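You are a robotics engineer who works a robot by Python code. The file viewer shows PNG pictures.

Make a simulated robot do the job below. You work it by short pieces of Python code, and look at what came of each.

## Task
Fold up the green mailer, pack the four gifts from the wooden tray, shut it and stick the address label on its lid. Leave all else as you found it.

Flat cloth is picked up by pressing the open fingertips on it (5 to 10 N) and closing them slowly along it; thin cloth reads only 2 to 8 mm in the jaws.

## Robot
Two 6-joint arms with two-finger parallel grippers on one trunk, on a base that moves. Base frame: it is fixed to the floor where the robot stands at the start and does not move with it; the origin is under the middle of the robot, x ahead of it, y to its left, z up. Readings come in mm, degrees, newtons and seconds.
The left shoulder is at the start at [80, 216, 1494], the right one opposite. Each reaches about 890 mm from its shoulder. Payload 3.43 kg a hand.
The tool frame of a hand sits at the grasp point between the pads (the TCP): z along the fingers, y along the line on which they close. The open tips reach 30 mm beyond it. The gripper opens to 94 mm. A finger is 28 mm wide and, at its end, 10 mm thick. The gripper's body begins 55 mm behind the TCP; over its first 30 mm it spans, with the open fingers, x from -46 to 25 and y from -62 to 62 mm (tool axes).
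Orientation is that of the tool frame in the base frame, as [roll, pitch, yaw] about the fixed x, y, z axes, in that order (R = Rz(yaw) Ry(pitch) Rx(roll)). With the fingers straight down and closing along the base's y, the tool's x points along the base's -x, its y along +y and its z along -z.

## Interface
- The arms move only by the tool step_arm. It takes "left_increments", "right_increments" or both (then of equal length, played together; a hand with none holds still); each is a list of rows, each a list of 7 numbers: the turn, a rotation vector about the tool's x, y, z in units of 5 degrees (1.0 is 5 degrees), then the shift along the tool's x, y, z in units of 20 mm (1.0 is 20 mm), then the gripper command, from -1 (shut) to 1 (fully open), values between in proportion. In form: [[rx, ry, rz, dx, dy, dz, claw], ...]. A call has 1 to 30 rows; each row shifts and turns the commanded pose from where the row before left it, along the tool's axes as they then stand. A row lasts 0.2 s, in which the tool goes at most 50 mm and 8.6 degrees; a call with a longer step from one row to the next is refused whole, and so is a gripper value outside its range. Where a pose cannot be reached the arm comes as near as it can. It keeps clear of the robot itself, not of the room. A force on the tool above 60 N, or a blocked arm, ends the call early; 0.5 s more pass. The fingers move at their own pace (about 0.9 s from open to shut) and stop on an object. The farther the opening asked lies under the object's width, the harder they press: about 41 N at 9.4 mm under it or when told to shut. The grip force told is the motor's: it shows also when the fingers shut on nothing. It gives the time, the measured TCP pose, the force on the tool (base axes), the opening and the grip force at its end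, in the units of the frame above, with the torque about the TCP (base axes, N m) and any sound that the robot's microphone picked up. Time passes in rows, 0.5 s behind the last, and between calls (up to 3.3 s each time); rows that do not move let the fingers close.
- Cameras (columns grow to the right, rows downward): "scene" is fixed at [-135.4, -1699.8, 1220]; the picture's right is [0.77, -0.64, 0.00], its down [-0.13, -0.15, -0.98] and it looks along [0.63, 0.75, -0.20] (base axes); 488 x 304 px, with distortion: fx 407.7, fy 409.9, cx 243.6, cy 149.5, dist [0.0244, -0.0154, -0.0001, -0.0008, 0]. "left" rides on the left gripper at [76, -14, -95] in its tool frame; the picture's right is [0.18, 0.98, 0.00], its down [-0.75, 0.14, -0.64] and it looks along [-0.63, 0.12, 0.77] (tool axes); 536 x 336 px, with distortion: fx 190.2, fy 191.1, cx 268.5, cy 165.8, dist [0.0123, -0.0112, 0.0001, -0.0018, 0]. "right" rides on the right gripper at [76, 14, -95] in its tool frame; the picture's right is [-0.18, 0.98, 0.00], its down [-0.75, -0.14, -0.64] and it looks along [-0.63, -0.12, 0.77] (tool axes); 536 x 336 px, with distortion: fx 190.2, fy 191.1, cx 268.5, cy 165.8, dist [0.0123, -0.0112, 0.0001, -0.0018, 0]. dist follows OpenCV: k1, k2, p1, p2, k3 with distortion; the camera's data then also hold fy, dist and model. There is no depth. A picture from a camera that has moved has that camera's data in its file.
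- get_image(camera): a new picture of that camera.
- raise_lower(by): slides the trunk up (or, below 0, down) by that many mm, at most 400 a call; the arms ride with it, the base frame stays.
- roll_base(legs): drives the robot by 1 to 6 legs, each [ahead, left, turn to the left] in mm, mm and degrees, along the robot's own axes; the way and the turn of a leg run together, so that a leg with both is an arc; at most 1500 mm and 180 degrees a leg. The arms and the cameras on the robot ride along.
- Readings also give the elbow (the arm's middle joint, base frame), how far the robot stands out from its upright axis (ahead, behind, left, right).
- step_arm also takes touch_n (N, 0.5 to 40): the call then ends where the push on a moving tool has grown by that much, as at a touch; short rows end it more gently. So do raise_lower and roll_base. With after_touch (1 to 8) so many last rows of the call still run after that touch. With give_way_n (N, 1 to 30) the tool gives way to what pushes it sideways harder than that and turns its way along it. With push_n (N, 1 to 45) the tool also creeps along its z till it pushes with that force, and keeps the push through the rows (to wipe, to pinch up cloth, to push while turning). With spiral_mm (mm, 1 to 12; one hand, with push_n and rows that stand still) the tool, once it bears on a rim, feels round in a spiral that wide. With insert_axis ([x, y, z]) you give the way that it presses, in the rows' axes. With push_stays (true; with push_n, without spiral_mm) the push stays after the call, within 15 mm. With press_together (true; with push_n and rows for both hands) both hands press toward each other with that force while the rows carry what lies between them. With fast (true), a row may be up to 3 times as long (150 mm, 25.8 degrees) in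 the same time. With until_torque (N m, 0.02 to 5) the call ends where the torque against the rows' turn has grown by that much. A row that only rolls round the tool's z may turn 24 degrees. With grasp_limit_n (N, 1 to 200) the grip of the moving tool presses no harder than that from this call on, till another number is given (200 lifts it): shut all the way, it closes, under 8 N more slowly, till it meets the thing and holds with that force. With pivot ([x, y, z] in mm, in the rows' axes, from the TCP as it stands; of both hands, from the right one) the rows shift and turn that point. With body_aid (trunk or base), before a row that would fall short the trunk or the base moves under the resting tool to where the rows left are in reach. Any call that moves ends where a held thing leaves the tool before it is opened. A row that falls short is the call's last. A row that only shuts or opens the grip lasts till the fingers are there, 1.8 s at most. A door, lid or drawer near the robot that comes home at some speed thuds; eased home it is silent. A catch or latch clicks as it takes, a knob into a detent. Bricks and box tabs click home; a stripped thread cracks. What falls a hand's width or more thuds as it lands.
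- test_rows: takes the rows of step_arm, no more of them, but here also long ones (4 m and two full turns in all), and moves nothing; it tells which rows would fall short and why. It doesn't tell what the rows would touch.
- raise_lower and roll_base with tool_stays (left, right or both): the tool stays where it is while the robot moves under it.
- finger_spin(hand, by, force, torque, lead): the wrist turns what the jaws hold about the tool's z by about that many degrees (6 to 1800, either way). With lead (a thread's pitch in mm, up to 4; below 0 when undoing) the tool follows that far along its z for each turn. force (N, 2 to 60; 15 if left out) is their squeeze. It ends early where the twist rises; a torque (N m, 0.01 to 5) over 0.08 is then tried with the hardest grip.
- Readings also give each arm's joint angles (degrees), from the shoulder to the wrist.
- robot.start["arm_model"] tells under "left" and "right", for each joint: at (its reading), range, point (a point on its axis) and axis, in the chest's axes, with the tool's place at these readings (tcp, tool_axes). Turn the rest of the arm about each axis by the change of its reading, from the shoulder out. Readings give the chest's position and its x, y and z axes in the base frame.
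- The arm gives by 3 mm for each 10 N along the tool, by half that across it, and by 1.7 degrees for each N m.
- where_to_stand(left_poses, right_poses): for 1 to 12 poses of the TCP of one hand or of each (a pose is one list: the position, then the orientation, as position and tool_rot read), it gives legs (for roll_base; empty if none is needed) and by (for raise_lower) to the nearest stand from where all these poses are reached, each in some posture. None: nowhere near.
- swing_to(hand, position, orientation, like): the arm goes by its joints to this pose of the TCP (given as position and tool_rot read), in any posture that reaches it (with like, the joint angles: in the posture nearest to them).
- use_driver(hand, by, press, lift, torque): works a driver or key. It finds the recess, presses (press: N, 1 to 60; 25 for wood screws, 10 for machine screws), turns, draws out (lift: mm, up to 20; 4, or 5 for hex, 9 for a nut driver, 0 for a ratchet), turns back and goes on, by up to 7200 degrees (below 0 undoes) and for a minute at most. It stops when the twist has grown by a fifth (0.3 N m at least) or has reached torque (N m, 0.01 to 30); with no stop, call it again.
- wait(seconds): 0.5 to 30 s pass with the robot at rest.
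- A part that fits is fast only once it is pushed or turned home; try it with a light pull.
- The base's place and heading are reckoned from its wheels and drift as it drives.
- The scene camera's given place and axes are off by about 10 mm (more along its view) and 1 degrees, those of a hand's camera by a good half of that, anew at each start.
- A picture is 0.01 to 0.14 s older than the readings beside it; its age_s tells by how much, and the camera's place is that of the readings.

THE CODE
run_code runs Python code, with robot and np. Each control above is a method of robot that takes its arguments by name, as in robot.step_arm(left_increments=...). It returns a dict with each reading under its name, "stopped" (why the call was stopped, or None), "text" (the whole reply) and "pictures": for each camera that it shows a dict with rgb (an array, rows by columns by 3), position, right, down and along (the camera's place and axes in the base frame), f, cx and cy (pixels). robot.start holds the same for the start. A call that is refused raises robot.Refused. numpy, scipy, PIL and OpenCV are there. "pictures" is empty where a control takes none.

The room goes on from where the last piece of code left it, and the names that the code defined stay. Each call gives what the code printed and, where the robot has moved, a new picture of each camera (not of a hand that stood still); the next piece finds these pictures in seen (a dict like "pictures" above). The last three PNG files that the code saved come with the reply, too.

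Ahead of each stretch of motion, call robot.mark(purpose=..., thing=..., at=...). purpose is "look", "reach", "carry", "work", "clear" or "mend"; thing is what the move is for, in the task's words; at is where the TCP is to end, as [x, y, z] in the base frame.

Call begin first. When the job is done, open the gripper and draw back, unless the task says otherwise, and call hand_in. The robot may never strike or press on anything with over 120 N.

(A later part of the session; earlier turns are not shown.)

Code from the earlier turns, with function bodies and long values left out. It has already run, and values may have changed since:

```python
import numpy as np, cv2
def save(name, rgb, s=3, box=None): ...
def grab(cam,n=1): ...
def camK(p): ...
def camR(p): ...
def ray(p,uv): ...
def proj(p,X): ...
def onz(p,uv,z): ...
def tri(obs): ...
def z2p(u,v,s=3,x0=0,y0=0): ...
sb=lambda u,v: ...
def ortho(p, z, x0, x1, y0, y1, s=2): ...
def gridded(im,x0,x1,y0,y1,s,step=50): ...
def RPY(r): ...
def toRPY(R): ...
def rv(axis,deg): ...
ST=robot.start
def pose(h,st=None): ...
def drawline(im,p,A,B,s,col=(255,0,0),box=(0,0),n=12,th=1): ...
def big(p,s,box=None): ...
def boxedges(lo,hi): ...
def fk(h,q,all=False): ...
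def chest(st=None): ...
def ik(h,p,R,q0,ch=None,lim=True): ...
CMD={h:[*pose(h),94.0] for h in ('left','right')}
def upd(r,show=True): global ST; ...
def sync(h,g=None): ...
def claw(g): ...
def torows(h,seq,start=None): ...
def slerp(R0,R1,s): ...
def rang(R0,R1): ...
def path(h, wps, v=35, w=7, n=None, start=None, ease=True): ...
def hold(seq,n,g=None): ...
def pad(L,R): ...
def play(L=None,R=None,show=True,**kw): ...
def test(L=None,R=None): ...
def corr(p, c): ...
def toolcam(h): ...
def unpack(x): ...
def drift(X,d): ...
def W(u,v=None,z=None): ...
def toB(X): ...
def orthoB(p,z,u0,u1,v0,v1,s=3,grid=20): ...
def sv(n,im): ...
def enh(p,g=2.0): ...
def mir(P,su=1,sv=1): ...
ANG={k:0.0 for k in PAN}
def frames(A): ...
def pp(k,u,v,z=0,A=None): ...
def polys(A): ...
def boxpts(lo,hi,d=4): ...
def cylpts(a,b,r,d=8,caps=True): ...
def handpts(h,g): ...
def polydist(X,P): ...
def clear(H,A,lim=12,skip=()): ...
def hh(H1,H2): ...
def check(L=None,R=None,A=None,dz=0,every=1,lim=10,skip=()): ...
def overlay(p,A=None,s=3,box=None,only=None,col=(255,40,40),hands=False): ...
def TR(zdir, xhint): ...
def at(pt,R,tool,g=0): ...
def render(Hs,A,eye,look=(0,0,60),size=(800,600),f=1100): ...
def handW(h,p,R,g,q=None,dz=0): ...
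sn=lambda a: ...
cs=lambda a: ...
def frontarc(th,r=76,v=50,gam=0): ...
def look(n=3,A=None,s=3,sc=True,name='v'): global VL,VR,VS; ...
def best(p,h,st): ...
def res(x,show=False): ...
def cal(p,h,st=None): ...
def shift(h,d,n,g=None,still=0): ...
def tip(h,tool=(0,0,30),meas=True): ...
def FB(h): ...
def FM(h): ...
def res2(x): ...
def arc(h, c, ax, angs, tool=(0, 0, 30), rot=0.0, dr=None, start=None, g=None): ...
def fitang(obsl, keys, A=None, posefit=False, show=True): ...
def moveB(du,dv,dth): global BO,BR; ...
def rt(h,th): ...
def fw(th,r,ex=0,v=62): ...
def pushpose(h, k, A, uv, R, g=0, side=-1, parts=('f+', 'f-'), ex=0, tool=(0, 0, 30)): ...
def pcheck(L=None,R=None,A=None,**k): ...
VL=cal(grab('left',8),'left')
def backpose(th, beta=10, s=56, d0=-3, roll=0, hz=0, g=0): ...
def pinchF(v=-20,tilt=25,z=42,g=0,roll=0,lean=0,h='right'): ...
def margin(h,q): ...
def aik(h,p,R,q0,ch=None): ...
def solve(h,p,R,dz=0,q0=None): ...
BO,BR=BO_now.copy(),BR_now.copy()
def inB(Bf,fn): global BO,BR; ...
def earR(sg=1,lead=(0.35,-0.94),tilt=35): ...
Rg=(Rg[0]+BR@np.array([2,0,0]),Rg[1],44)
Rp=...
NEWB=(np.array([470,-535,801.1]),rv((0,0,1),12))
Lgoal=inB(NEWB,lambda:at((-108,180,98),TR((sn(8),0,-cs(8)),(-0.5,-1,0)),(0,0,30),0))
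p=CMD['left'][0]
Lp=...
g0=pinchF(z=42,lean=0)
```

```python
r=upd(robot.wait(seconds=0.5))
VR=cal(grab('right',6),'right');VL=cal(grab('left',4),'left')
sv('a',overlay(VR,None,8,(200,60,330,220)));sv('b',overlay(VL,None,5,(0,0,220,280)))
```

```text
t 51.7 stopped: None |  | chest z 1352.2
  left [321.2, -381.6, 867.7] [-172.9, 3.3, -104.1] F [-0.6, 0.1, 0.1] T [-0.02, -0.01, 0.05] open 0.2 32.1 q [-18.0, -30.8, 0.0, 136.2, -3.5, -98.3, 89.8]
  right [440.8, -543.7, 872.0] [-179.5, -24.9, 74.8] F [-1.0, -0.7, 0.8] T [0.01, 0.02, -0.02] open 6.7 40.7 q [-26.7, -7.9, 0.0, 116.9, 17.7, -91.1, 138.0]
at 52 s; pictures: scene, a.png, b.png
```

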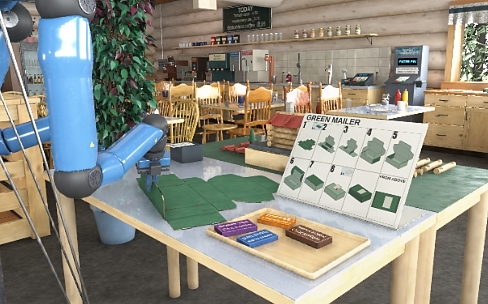

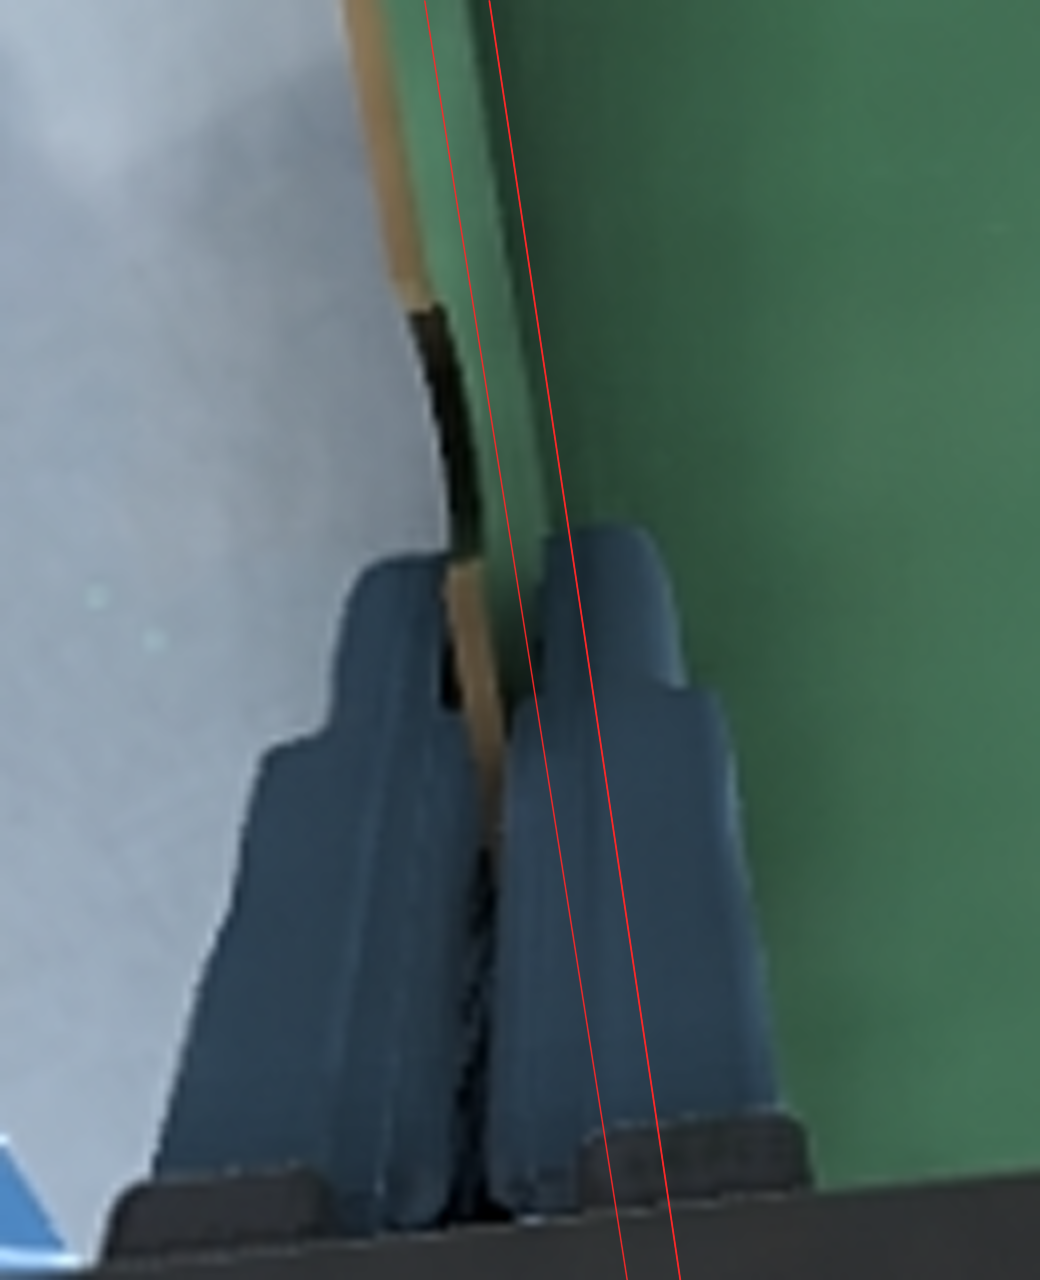

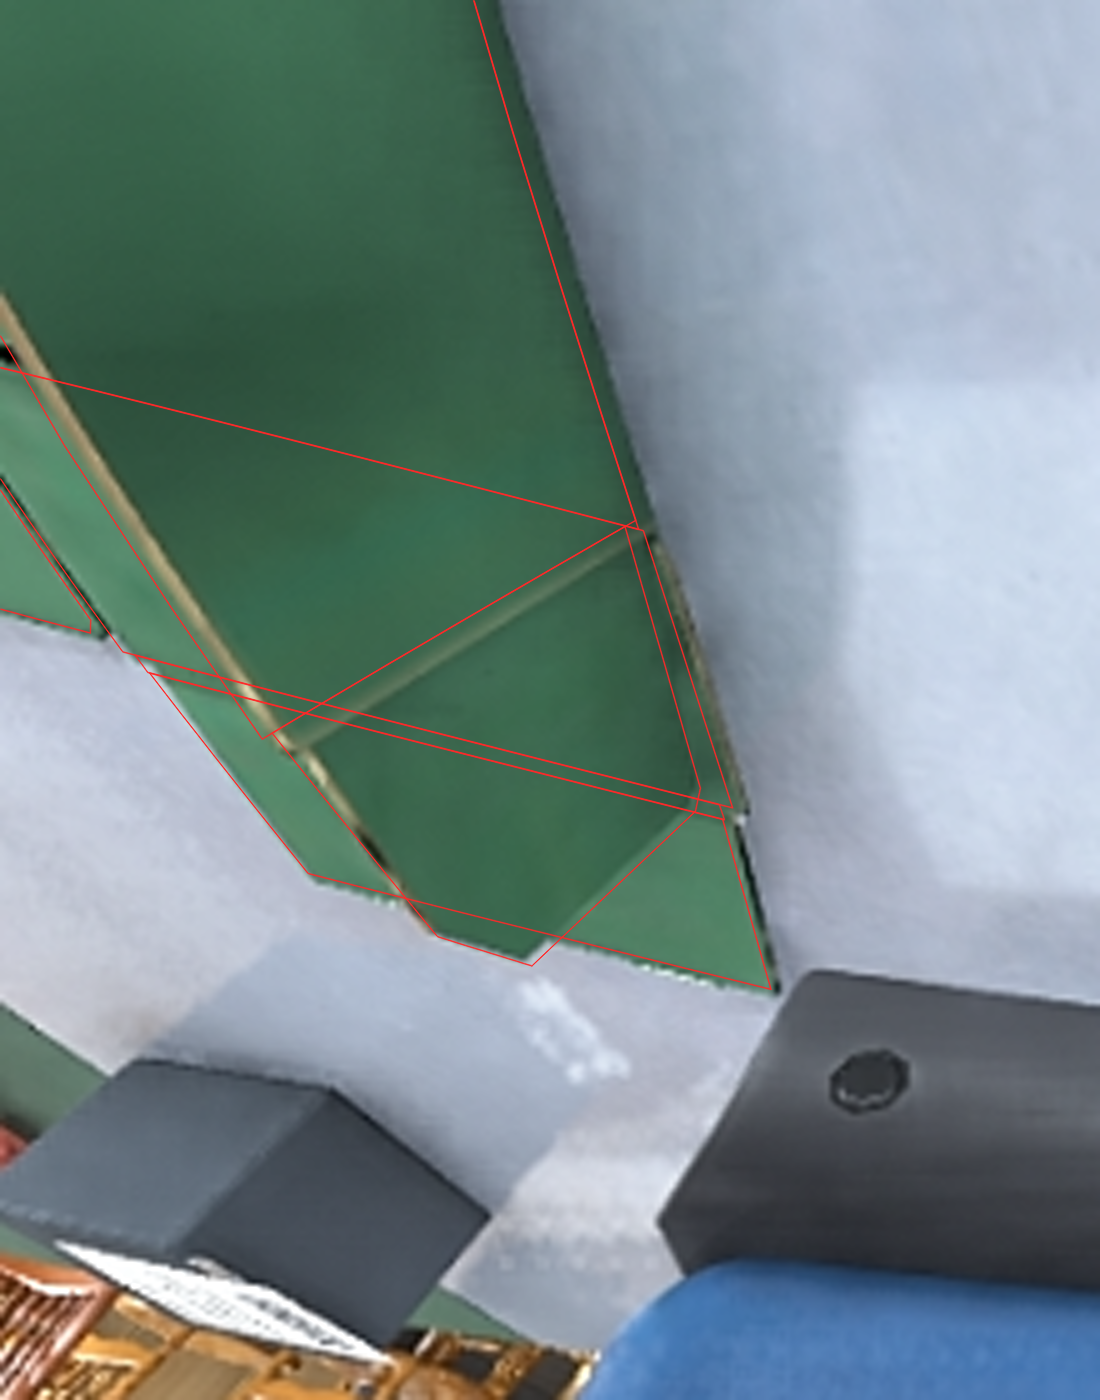

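```python
moveB(-1.5,0,0.2); ANG['F']=90.5
def carry(h,Bf,n,lift=0):
    # the hand moves as if fixed to the box frame, which goes to Bf
    p,R,g=CMD[h]; pb=(p-BO)@BR; Rb=BR.T@R; sp=np.ones(n); sp[0]=sp[-1]=.5; out=[]
    for s_ in np.cumsum(sp)/sp.sum():
        O=BO+s_*(Bf[0]-BO); Q=slerp(BR,Bf[1],s_); out.append((O+Q@pb+[0,0,lift*np.sin(np.pi*min(s_,1))],Q@Rb,g))
    return out
Rp=carry('right',NEWB,9,lift=1.5)
robot.mark(purpose='carry',thing='green mailer',at=Rp[-1][0].round().tolist())
play(None,hold(Rp,1))
BO,BR=NEWB[0].copy(),NEWB[1].copy()
look()
```

```text
t 53.8 stopped: None | right joints allow a turn about the tool's z of: [60.0, -280.0] | chest z 1352.3
  left [321.2, -381.5, 867.7] [-172.9, 3.3, -104.1] F [0.3, -0.5, 0.6] T [0.0, 0.01, 0.0] open 0.2 31.7 q [-18.0, -30.8, 0.0, 136.2, -3.5, -98.3, 89.8]
  right [398.5, -582.6, 871.2] [-179.8, -25.0, 101.4] F [-0.2, -0.1, 0.3] T [0.17, 0.04, -0.11] open 6.7 40.3 q [-20.1, -11.3, 0.0, 120.0, 25.0, -102.1, 108.6]
    right meas-cmd [-0.9  0.5  0.9] 0.36
at 54 s; pictures: scene, right, vl.png, vr.png, vs.png
```

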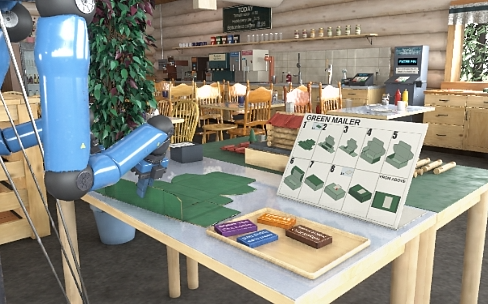

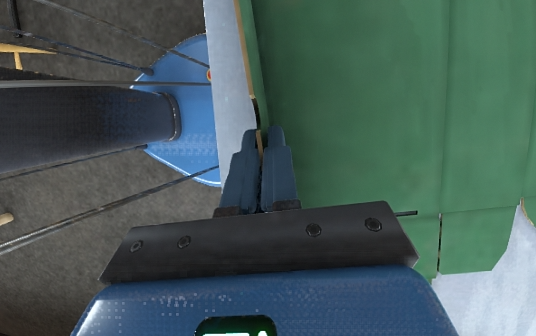

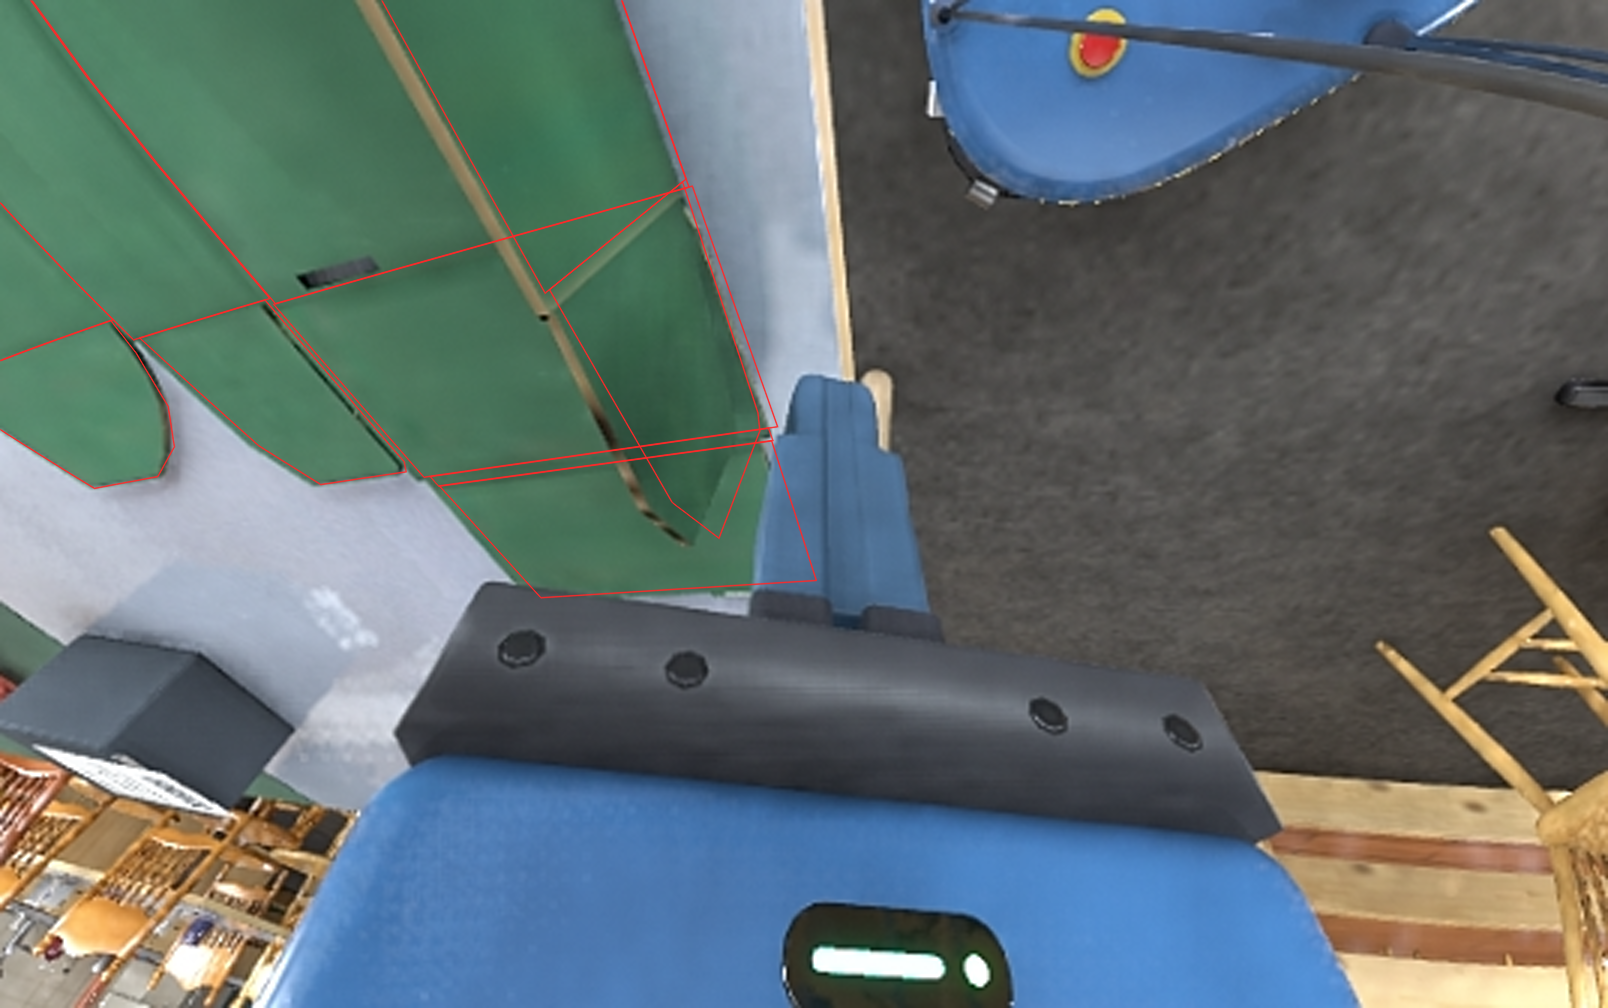

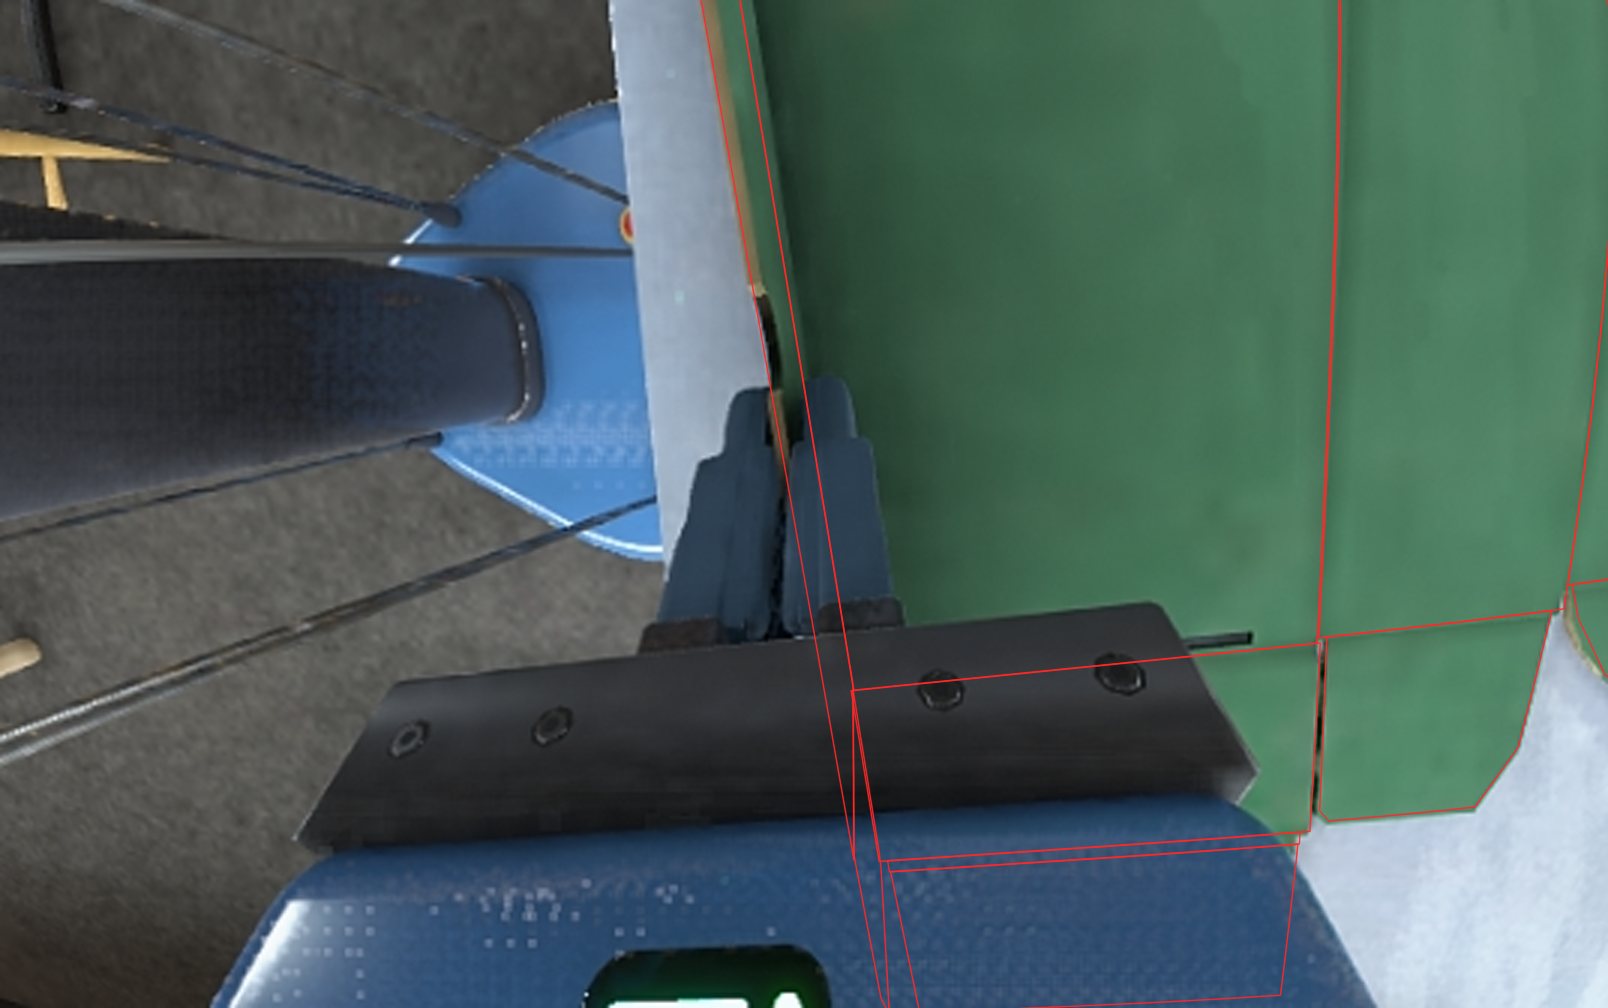

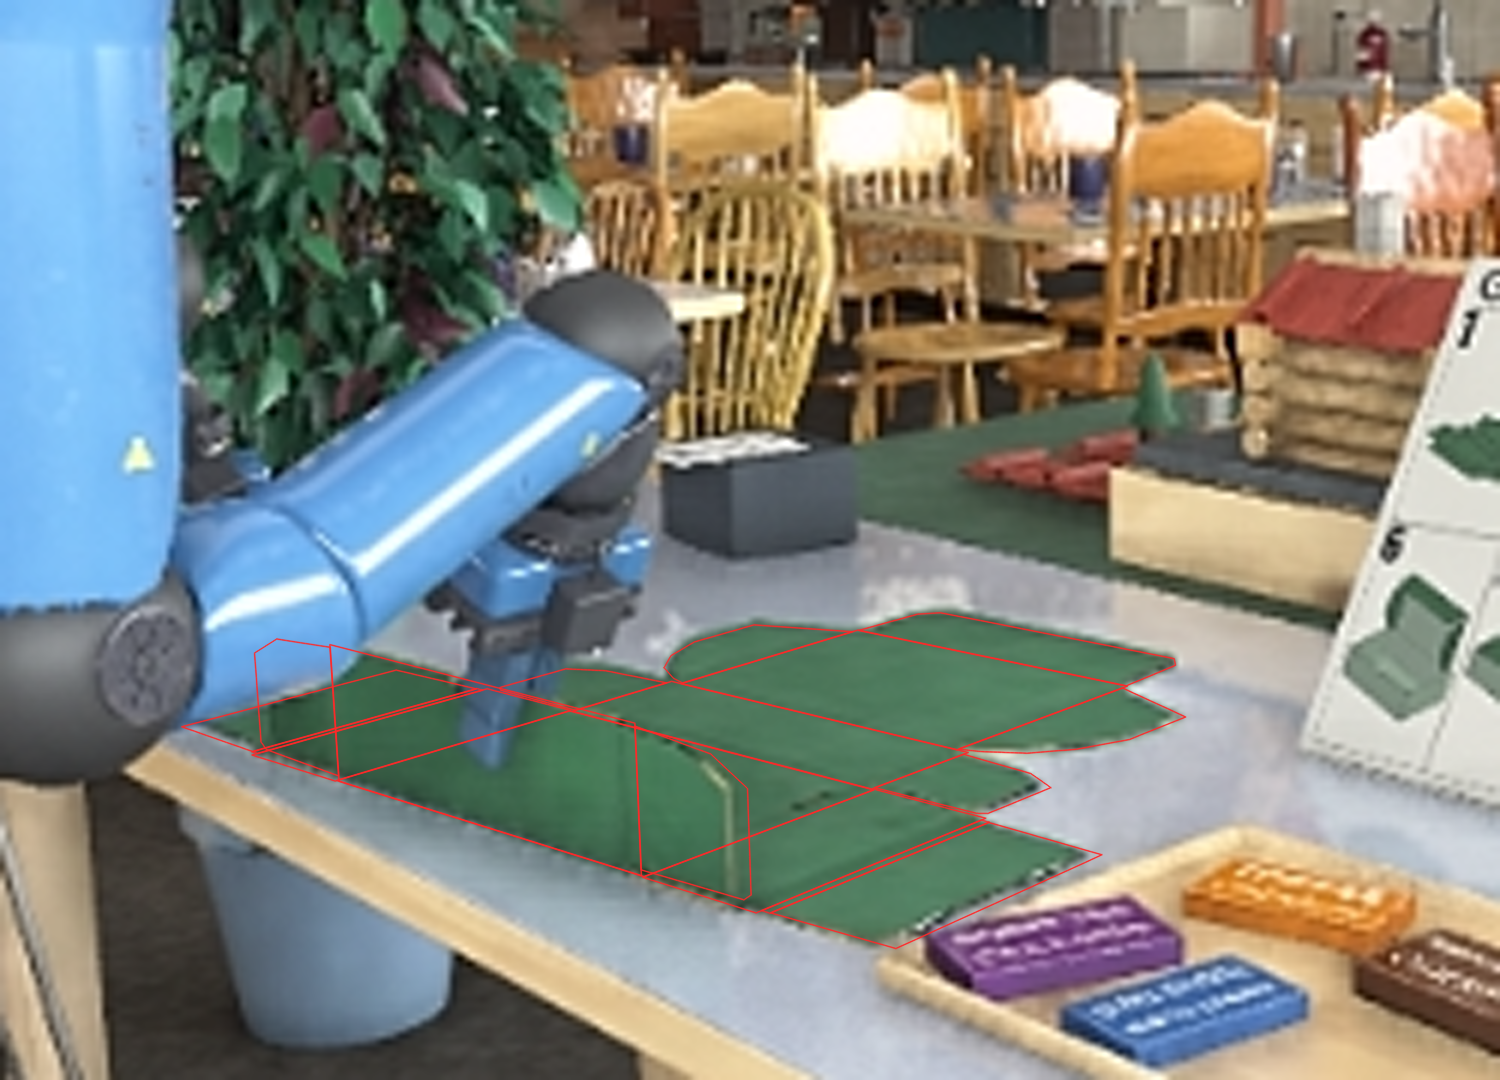

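```python
moveB(1.0,1.5,-0.4); ANG['eFL']=6
Rp=arc('right',(-80.5,0,0),(0,1,0),[-2,-4],rot=1)
ANG['F']=87
RL=CMD['left'][1]
E=[0,12,26,40,52]
AA=[{**ANG,'eFL':e} for e in E]
sw=[pushpose('left','eFL',a,(-95,178),RL,ex=0 if a['eFL']==0 else 1.5) for a in AA]
app=path('left',[(sw[0][0]+BR@np.array([-5,0,5]),RL,0)],v=15)
pcheck(app+sw,Rp,[AA[0]]*len(app)+AA,lim=8,every=3); test(app+sw,Rp)
robot.mark(purpose='work',thing='green mailer',at=sw[-1][0].round().tolist())
play(hold(app+sw,2),Rp)
print(FM('left'),FM('right'),tip('left'))
look(A=AA[-1],sc=False)
```

```text
0  l q[-18, -30, 134, -4, -97, 90] {'f-:eFL': 7.0} r q[-20, -13, 121, 25, -100, 107] {'f+:F': 0.2, 'f-:F': -0.4} hh 91.0
3  l q[-14, -27, 130, -3, -96, 86] {'f-:eFL': -1.0} r q[-21, -14, 122, 24, -98, 106] {'f+:F': -1.1, 'f-:F': -1.1} hh 82.9
6  l q[-13, -21, 126, -3, -98, 85] {'f-:eFL': -1.1} r q[-21, -14, 122, 24, -98, 106] {'f+:F': -1.1, 'f-:F': -1.1} hh 65.6
every row is in reach
t 55.7 stopped: None | left joints allow a turn about the tool's z of: [250.0, -80.0] / right joints allow a turn about the tool's z of: [60.0, -270.0] | chest z 1352.2
  left [382.7, -375.0, 847.6] [-173.0, 3.3, -104.1] F [-0.7, 0.0, -1.4] T [0.0, 0.02, 0.03] open 0.2 31.8 q [-12.3, -20.8, 0.0, 126.3, -2.8, -98.2, 84.2]
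  right [393.5, -583.4, 872.1] [175.6, -25.0, 103.2] F [1.5, 0.7, 3.7] T [-0.17, -0.14, -0.27] open 6.8 41.4 q [-20.8, -14.3, 0.0, 122.5, 23.7, -97.8, 107.2]
    left meas-cmd [-2.   1.7  0.6] 0.3
    right meas-cmd [-1.1  0.7  1.9] 0.46
[-0.9   0.61 -0.46] [0.76 0.08 3.33] [-50.3  172.74  16.77]
at 56 s; pictures: scene, right, left, vl.png, vr.png
```

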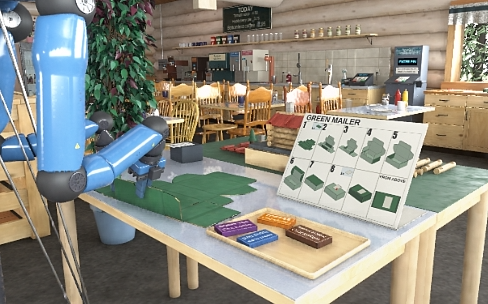

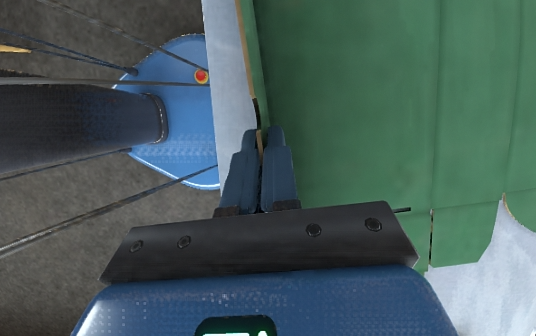

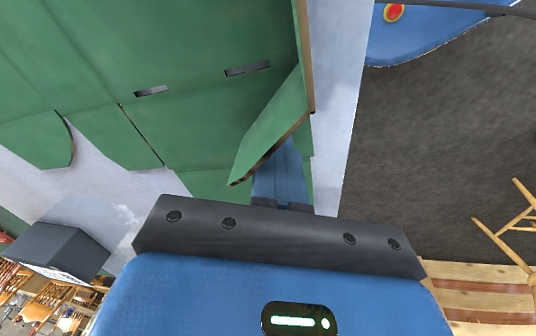

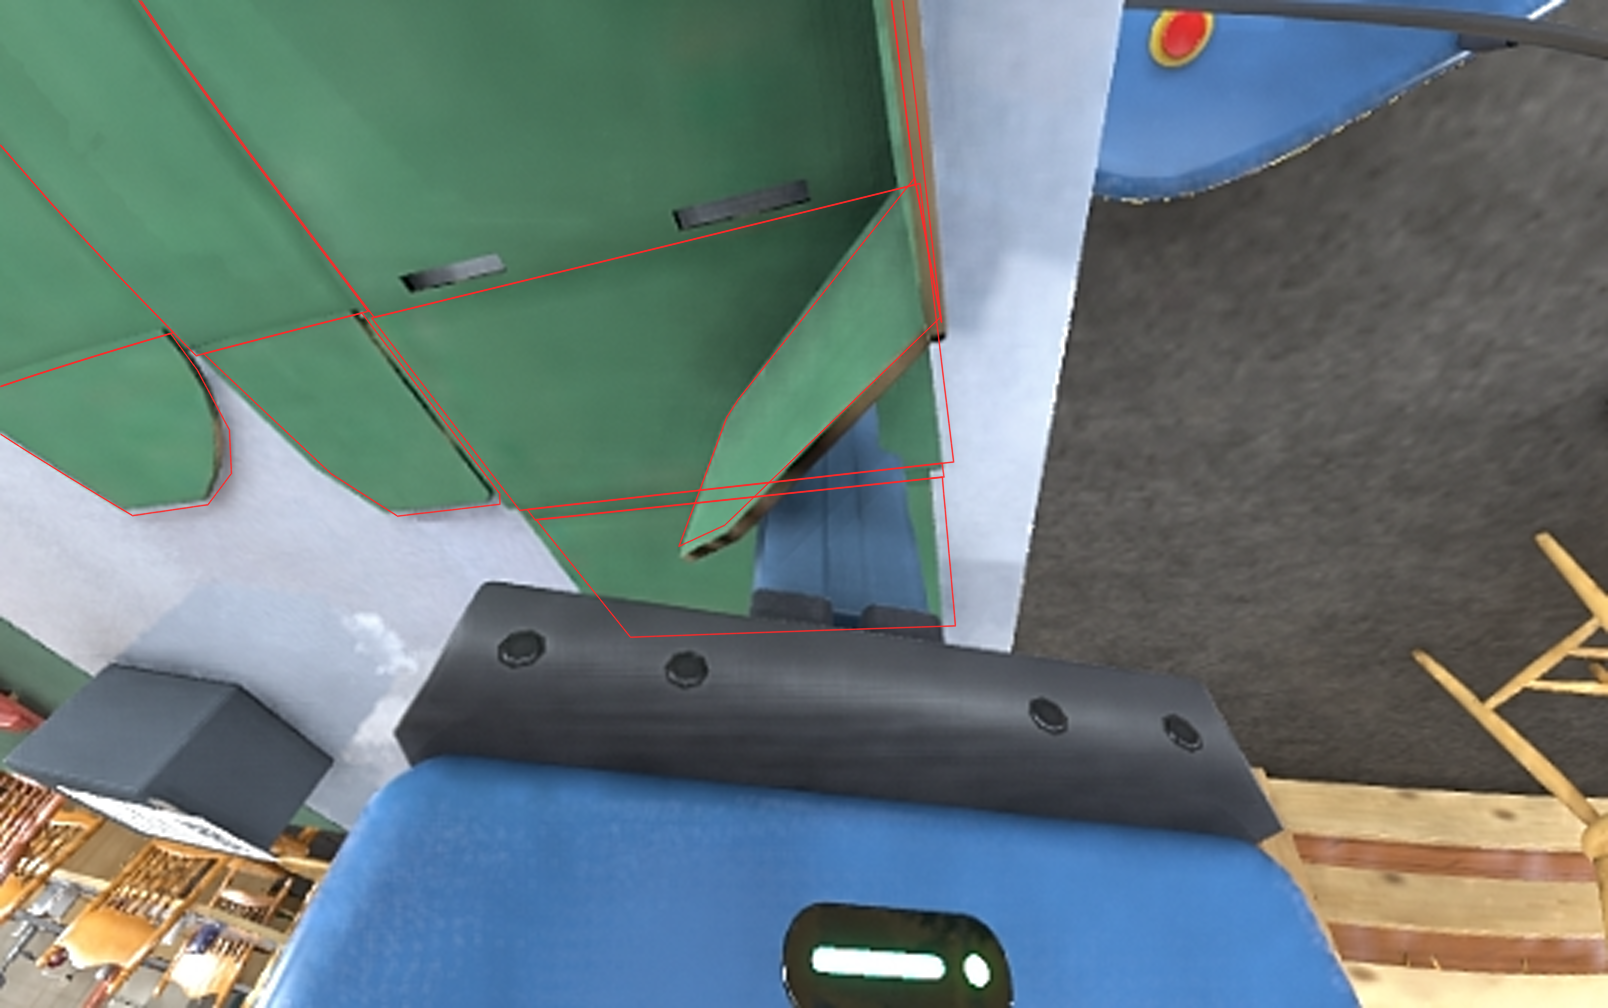

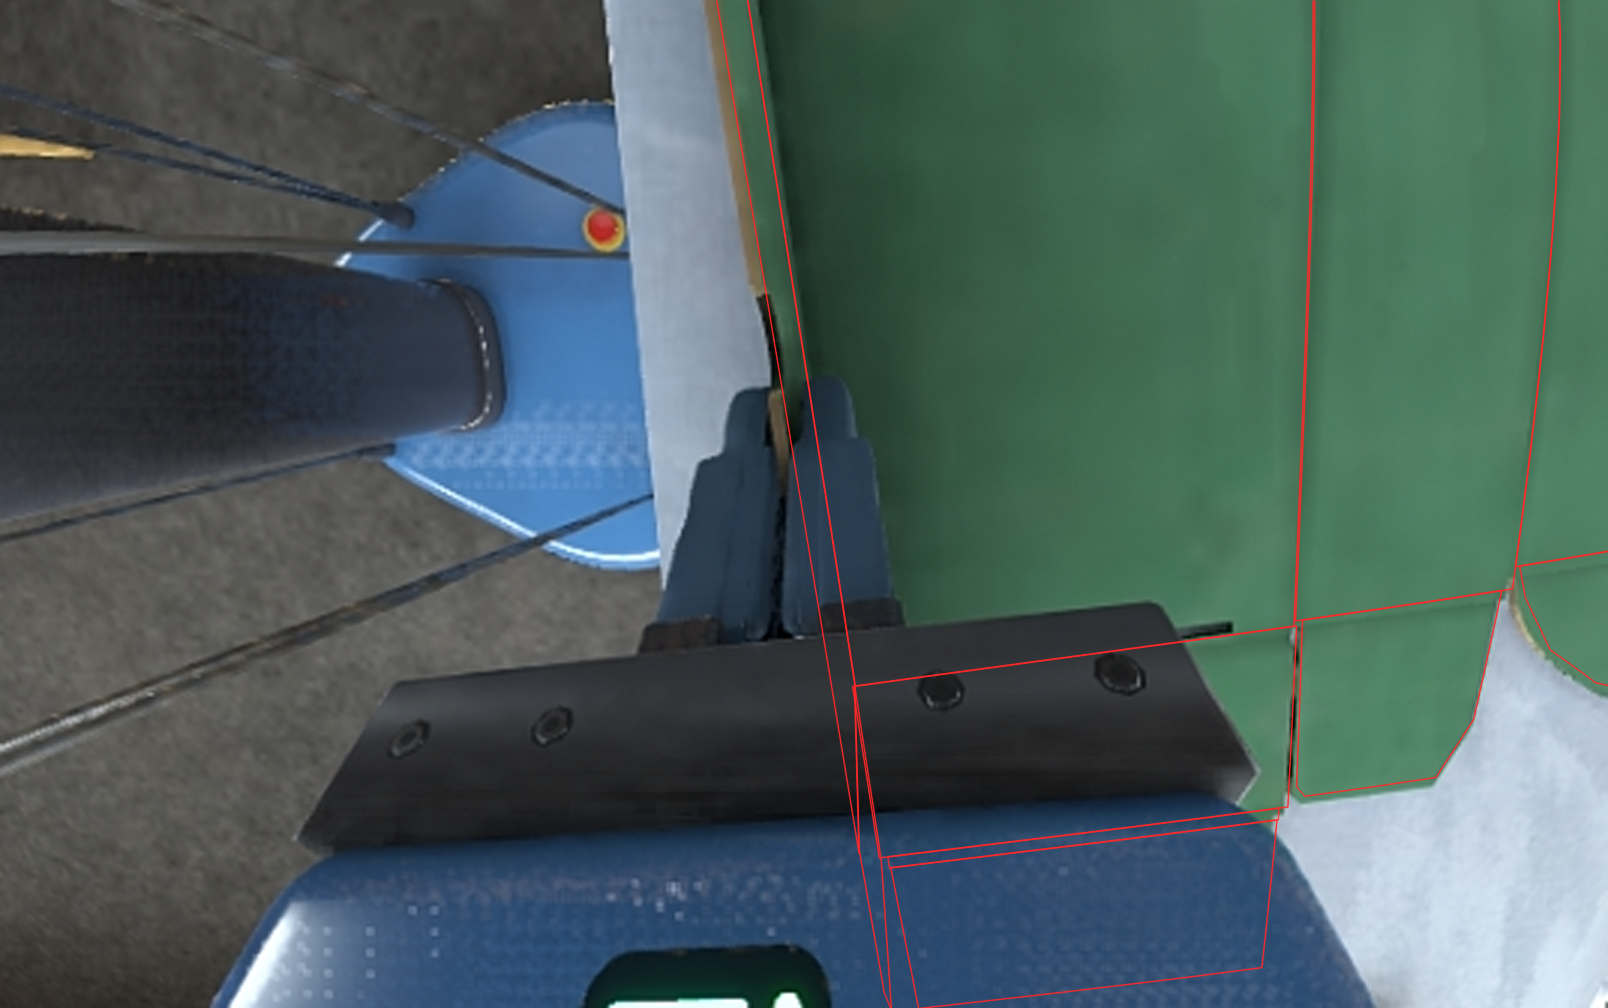

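```python
moveB(0.5,0,-0.5)
Rend=TR((-0.05,-0.12,-1),(0.9,-0.45,0))
E=[60,69,78,87,96,105,113,121,128,134,138]
AA=[{**ANG,'eFL':e} for e in E]
sw=[pushpose('left','eFL',a,(-97,178),slerp(RL,Rend,(i+1)/len(E)),ex=1.5) for i,a in enumerate(AA)]
pcheck(sw,None,AA,lim=8,every=2); print(max(np.linalg.norm(r[:3])*5 for r in torows('left',sw))); test(sw)
```

```text
0  l q[-13, -18, 125, -3, -101, 93] {'f-:eFL': -1.1} r q {'f+:F': -0.3, 'f-:F': -0.0} hh 58.7
2  l q[-14, -14, 122, -2, -104, 110] {'f+:eFL': 1.9, 'f-:eFL': -0.7} r q {'f+:F': -0.3, 'f-:F': -0.0} hh 57.9
4  l q[-15, -11, 119, 0, -107, 128] {'f+:eFL': -1.1, 'f-:eFL': 3.5} r q {'f+:F': -0.3, 'f-:F': -0.0} hh 75.0
6  l q[-16, -9, 117, 2, -108, 146] {'f+:eFL': -1.0} r q {'f+:F': -0.3, 'f-:F': -0.0} hh 77.5
8  l q[-18, -8, 117, 5, -108, 165] {'f+:eFL': -1.0} r q {'f+:F': -0.3, 'f-:F': -0.0} hh 66.0
9  l q[-18, -8, 116, 6, -108, 174] ERR 2 {'f+:eFL': -1.0} hh 
10  l q[-18, -8, 116, 8, -108, -178] ERR 6 {'f+:eFL': -0.9} r q {'f+:F': -0.3, 'f-:F': -0.0} hh 67.5
8.192195526047323
left hand would fall short: row 11 (row 11: joint 6 at its end (1 is at the shoulder); short by 4.0 mm and 9.0 degrees; no clear posture reaches the last pose from here; it does with the base 100.0 mm ahead and 0.0 to the left; it does with the tool turned by [7.0, -13.0, 1.0] degrees about the base axes; with body_aid the robot looks for a place from which the rows are in reach)
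at 56 s; pictures: scene
```

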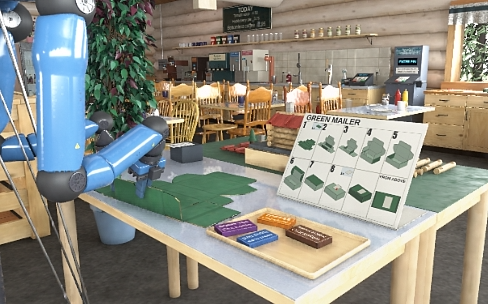

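```python
Rend=TR((-0.05,-0.12,-1),(0.68,-0.73,0))
E=[60,70,80,90,100,110,119,127,134,138]
AA=[{**ANG,'eFL':e} for e in E]
sw=[pushpose('left','eFL',a,(-97,178),slerp(RL,Rend,(i+1)/len(E)),ex=1.5) for i,a in enumerate(AA)]
pcheck(sw,None,AA,lim=8,every=3)
robot.mark(purpose='work',thing='green mailer',at=sw[-1][0].round().tolist())
play(hold(sw,2)); print(FM('left'),FM('right'),tip('left'))
Va=cal(grab('left',3),'left');sv('a',overlay(Va,AA[-1],s=3))
bk=[pushpose('left','eFL',{**ANG,'eFL':e},(-80.5-z,178),slerp(Rend,TR((0,-0.35,-1),(0.7,-0.7,0)),i/4),ex=-d) for i,(e,z,d) in enumerate(((128,18,0),(112,24,0),(96,32,2),(80,42,6),(66,52,10)))]
robot.mark(purpose='clear',thing='green mailer',at=bk[-1][0].round().tolist())
play(bk)
ANG['eFL']=90
VL=cal(grab('left',3),'left');sv('b',overlay(VL,s=3));VR=cal(grab('right',3),'right');sv('c',overlay(VR,s=3))
```

```text
0  l q[-12, -18, 125, -2, -101, 91] {'f-:eFL': -1.1} r q {'f+:F': -0.3, 'f-:F': -0.0} hh 59.1
3  l q[-15, -12, 120, 0, -106, 115] {'f+:eFL': -1.1, 'f-:eFL': -1.1} r q {'f+:F': -0.3, 'f-:F': -0.0} hh 57.8
6  l q[-17, -8, 117, 4, -108, 138] {'f+:eFL': -1.0} r q {'f+:F': -0.3, 'f-:F': -0.0} hh 75.5
9  l q[-18, -8, 117, 8, -108, 162] {'f+:eFL': -1.1} r q {'f+:F': -0.3, 'f-:F': -0.0} hh 59.3
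t 58.2 stopped: None | left joints allow a turn about the tool's z of: [330.0, -10.0] | chest z 1352.2
  left [417.7, -449.1, 850.3] [173.4, -3.3, -35.6] F [-0.4, 2.1, 0.3] T [0.04, 0.02, -0.03] open 0.2 31.6 q [-18.5, -8.7, 0.0, 116.9, 7.6, -107.4, 161.9]
  right [393.0, -583.7, 872.1] [175.7, -25.0, 103.3] F [1.4, -1.1, 3.8] T [-0.1, -0.04, -0.14] open 6.8 41.3 q [-20.7, -14.3, 0.0, 122.5, 23.9, -97.9, 107.0]
    left meas-cmd [-1.7  0.4  0.6] 0.31
[0.28 2.11 0.21] [ 0.28 -1.24  3.25] [-37.59  89.23  19.45]
t 59.8 stopped: None | left joints allow a turn about the tool's z of: [310.0, -20.0] | chest z 1352.2
  left [390.8, -366.2, 882.6] [165.9, -13.3, -30.4] F [0.4, 0.7, -0.2] T [0.03, 0.05, 0.02] open 0.2 32.0 q [7.7, -16.1, 0.0, 127.6, 20.5, -109.8, 144.4]
  right [393.2, -584.9, 870.4] [175.9, -25.1, 103.4] F [0.8, -1.2, 3.4] T [-0.06, -0.03, -0.08] open 6.7 41.0 q [-20.7, -14.3, 0.0, 122.4, 23.9, -98.0, 106.9]
    left meas-cmd [-3.  -1.  -0.8] 0.35
at 60 s; pictures: scene, left, a.png, b.png, c.png
```

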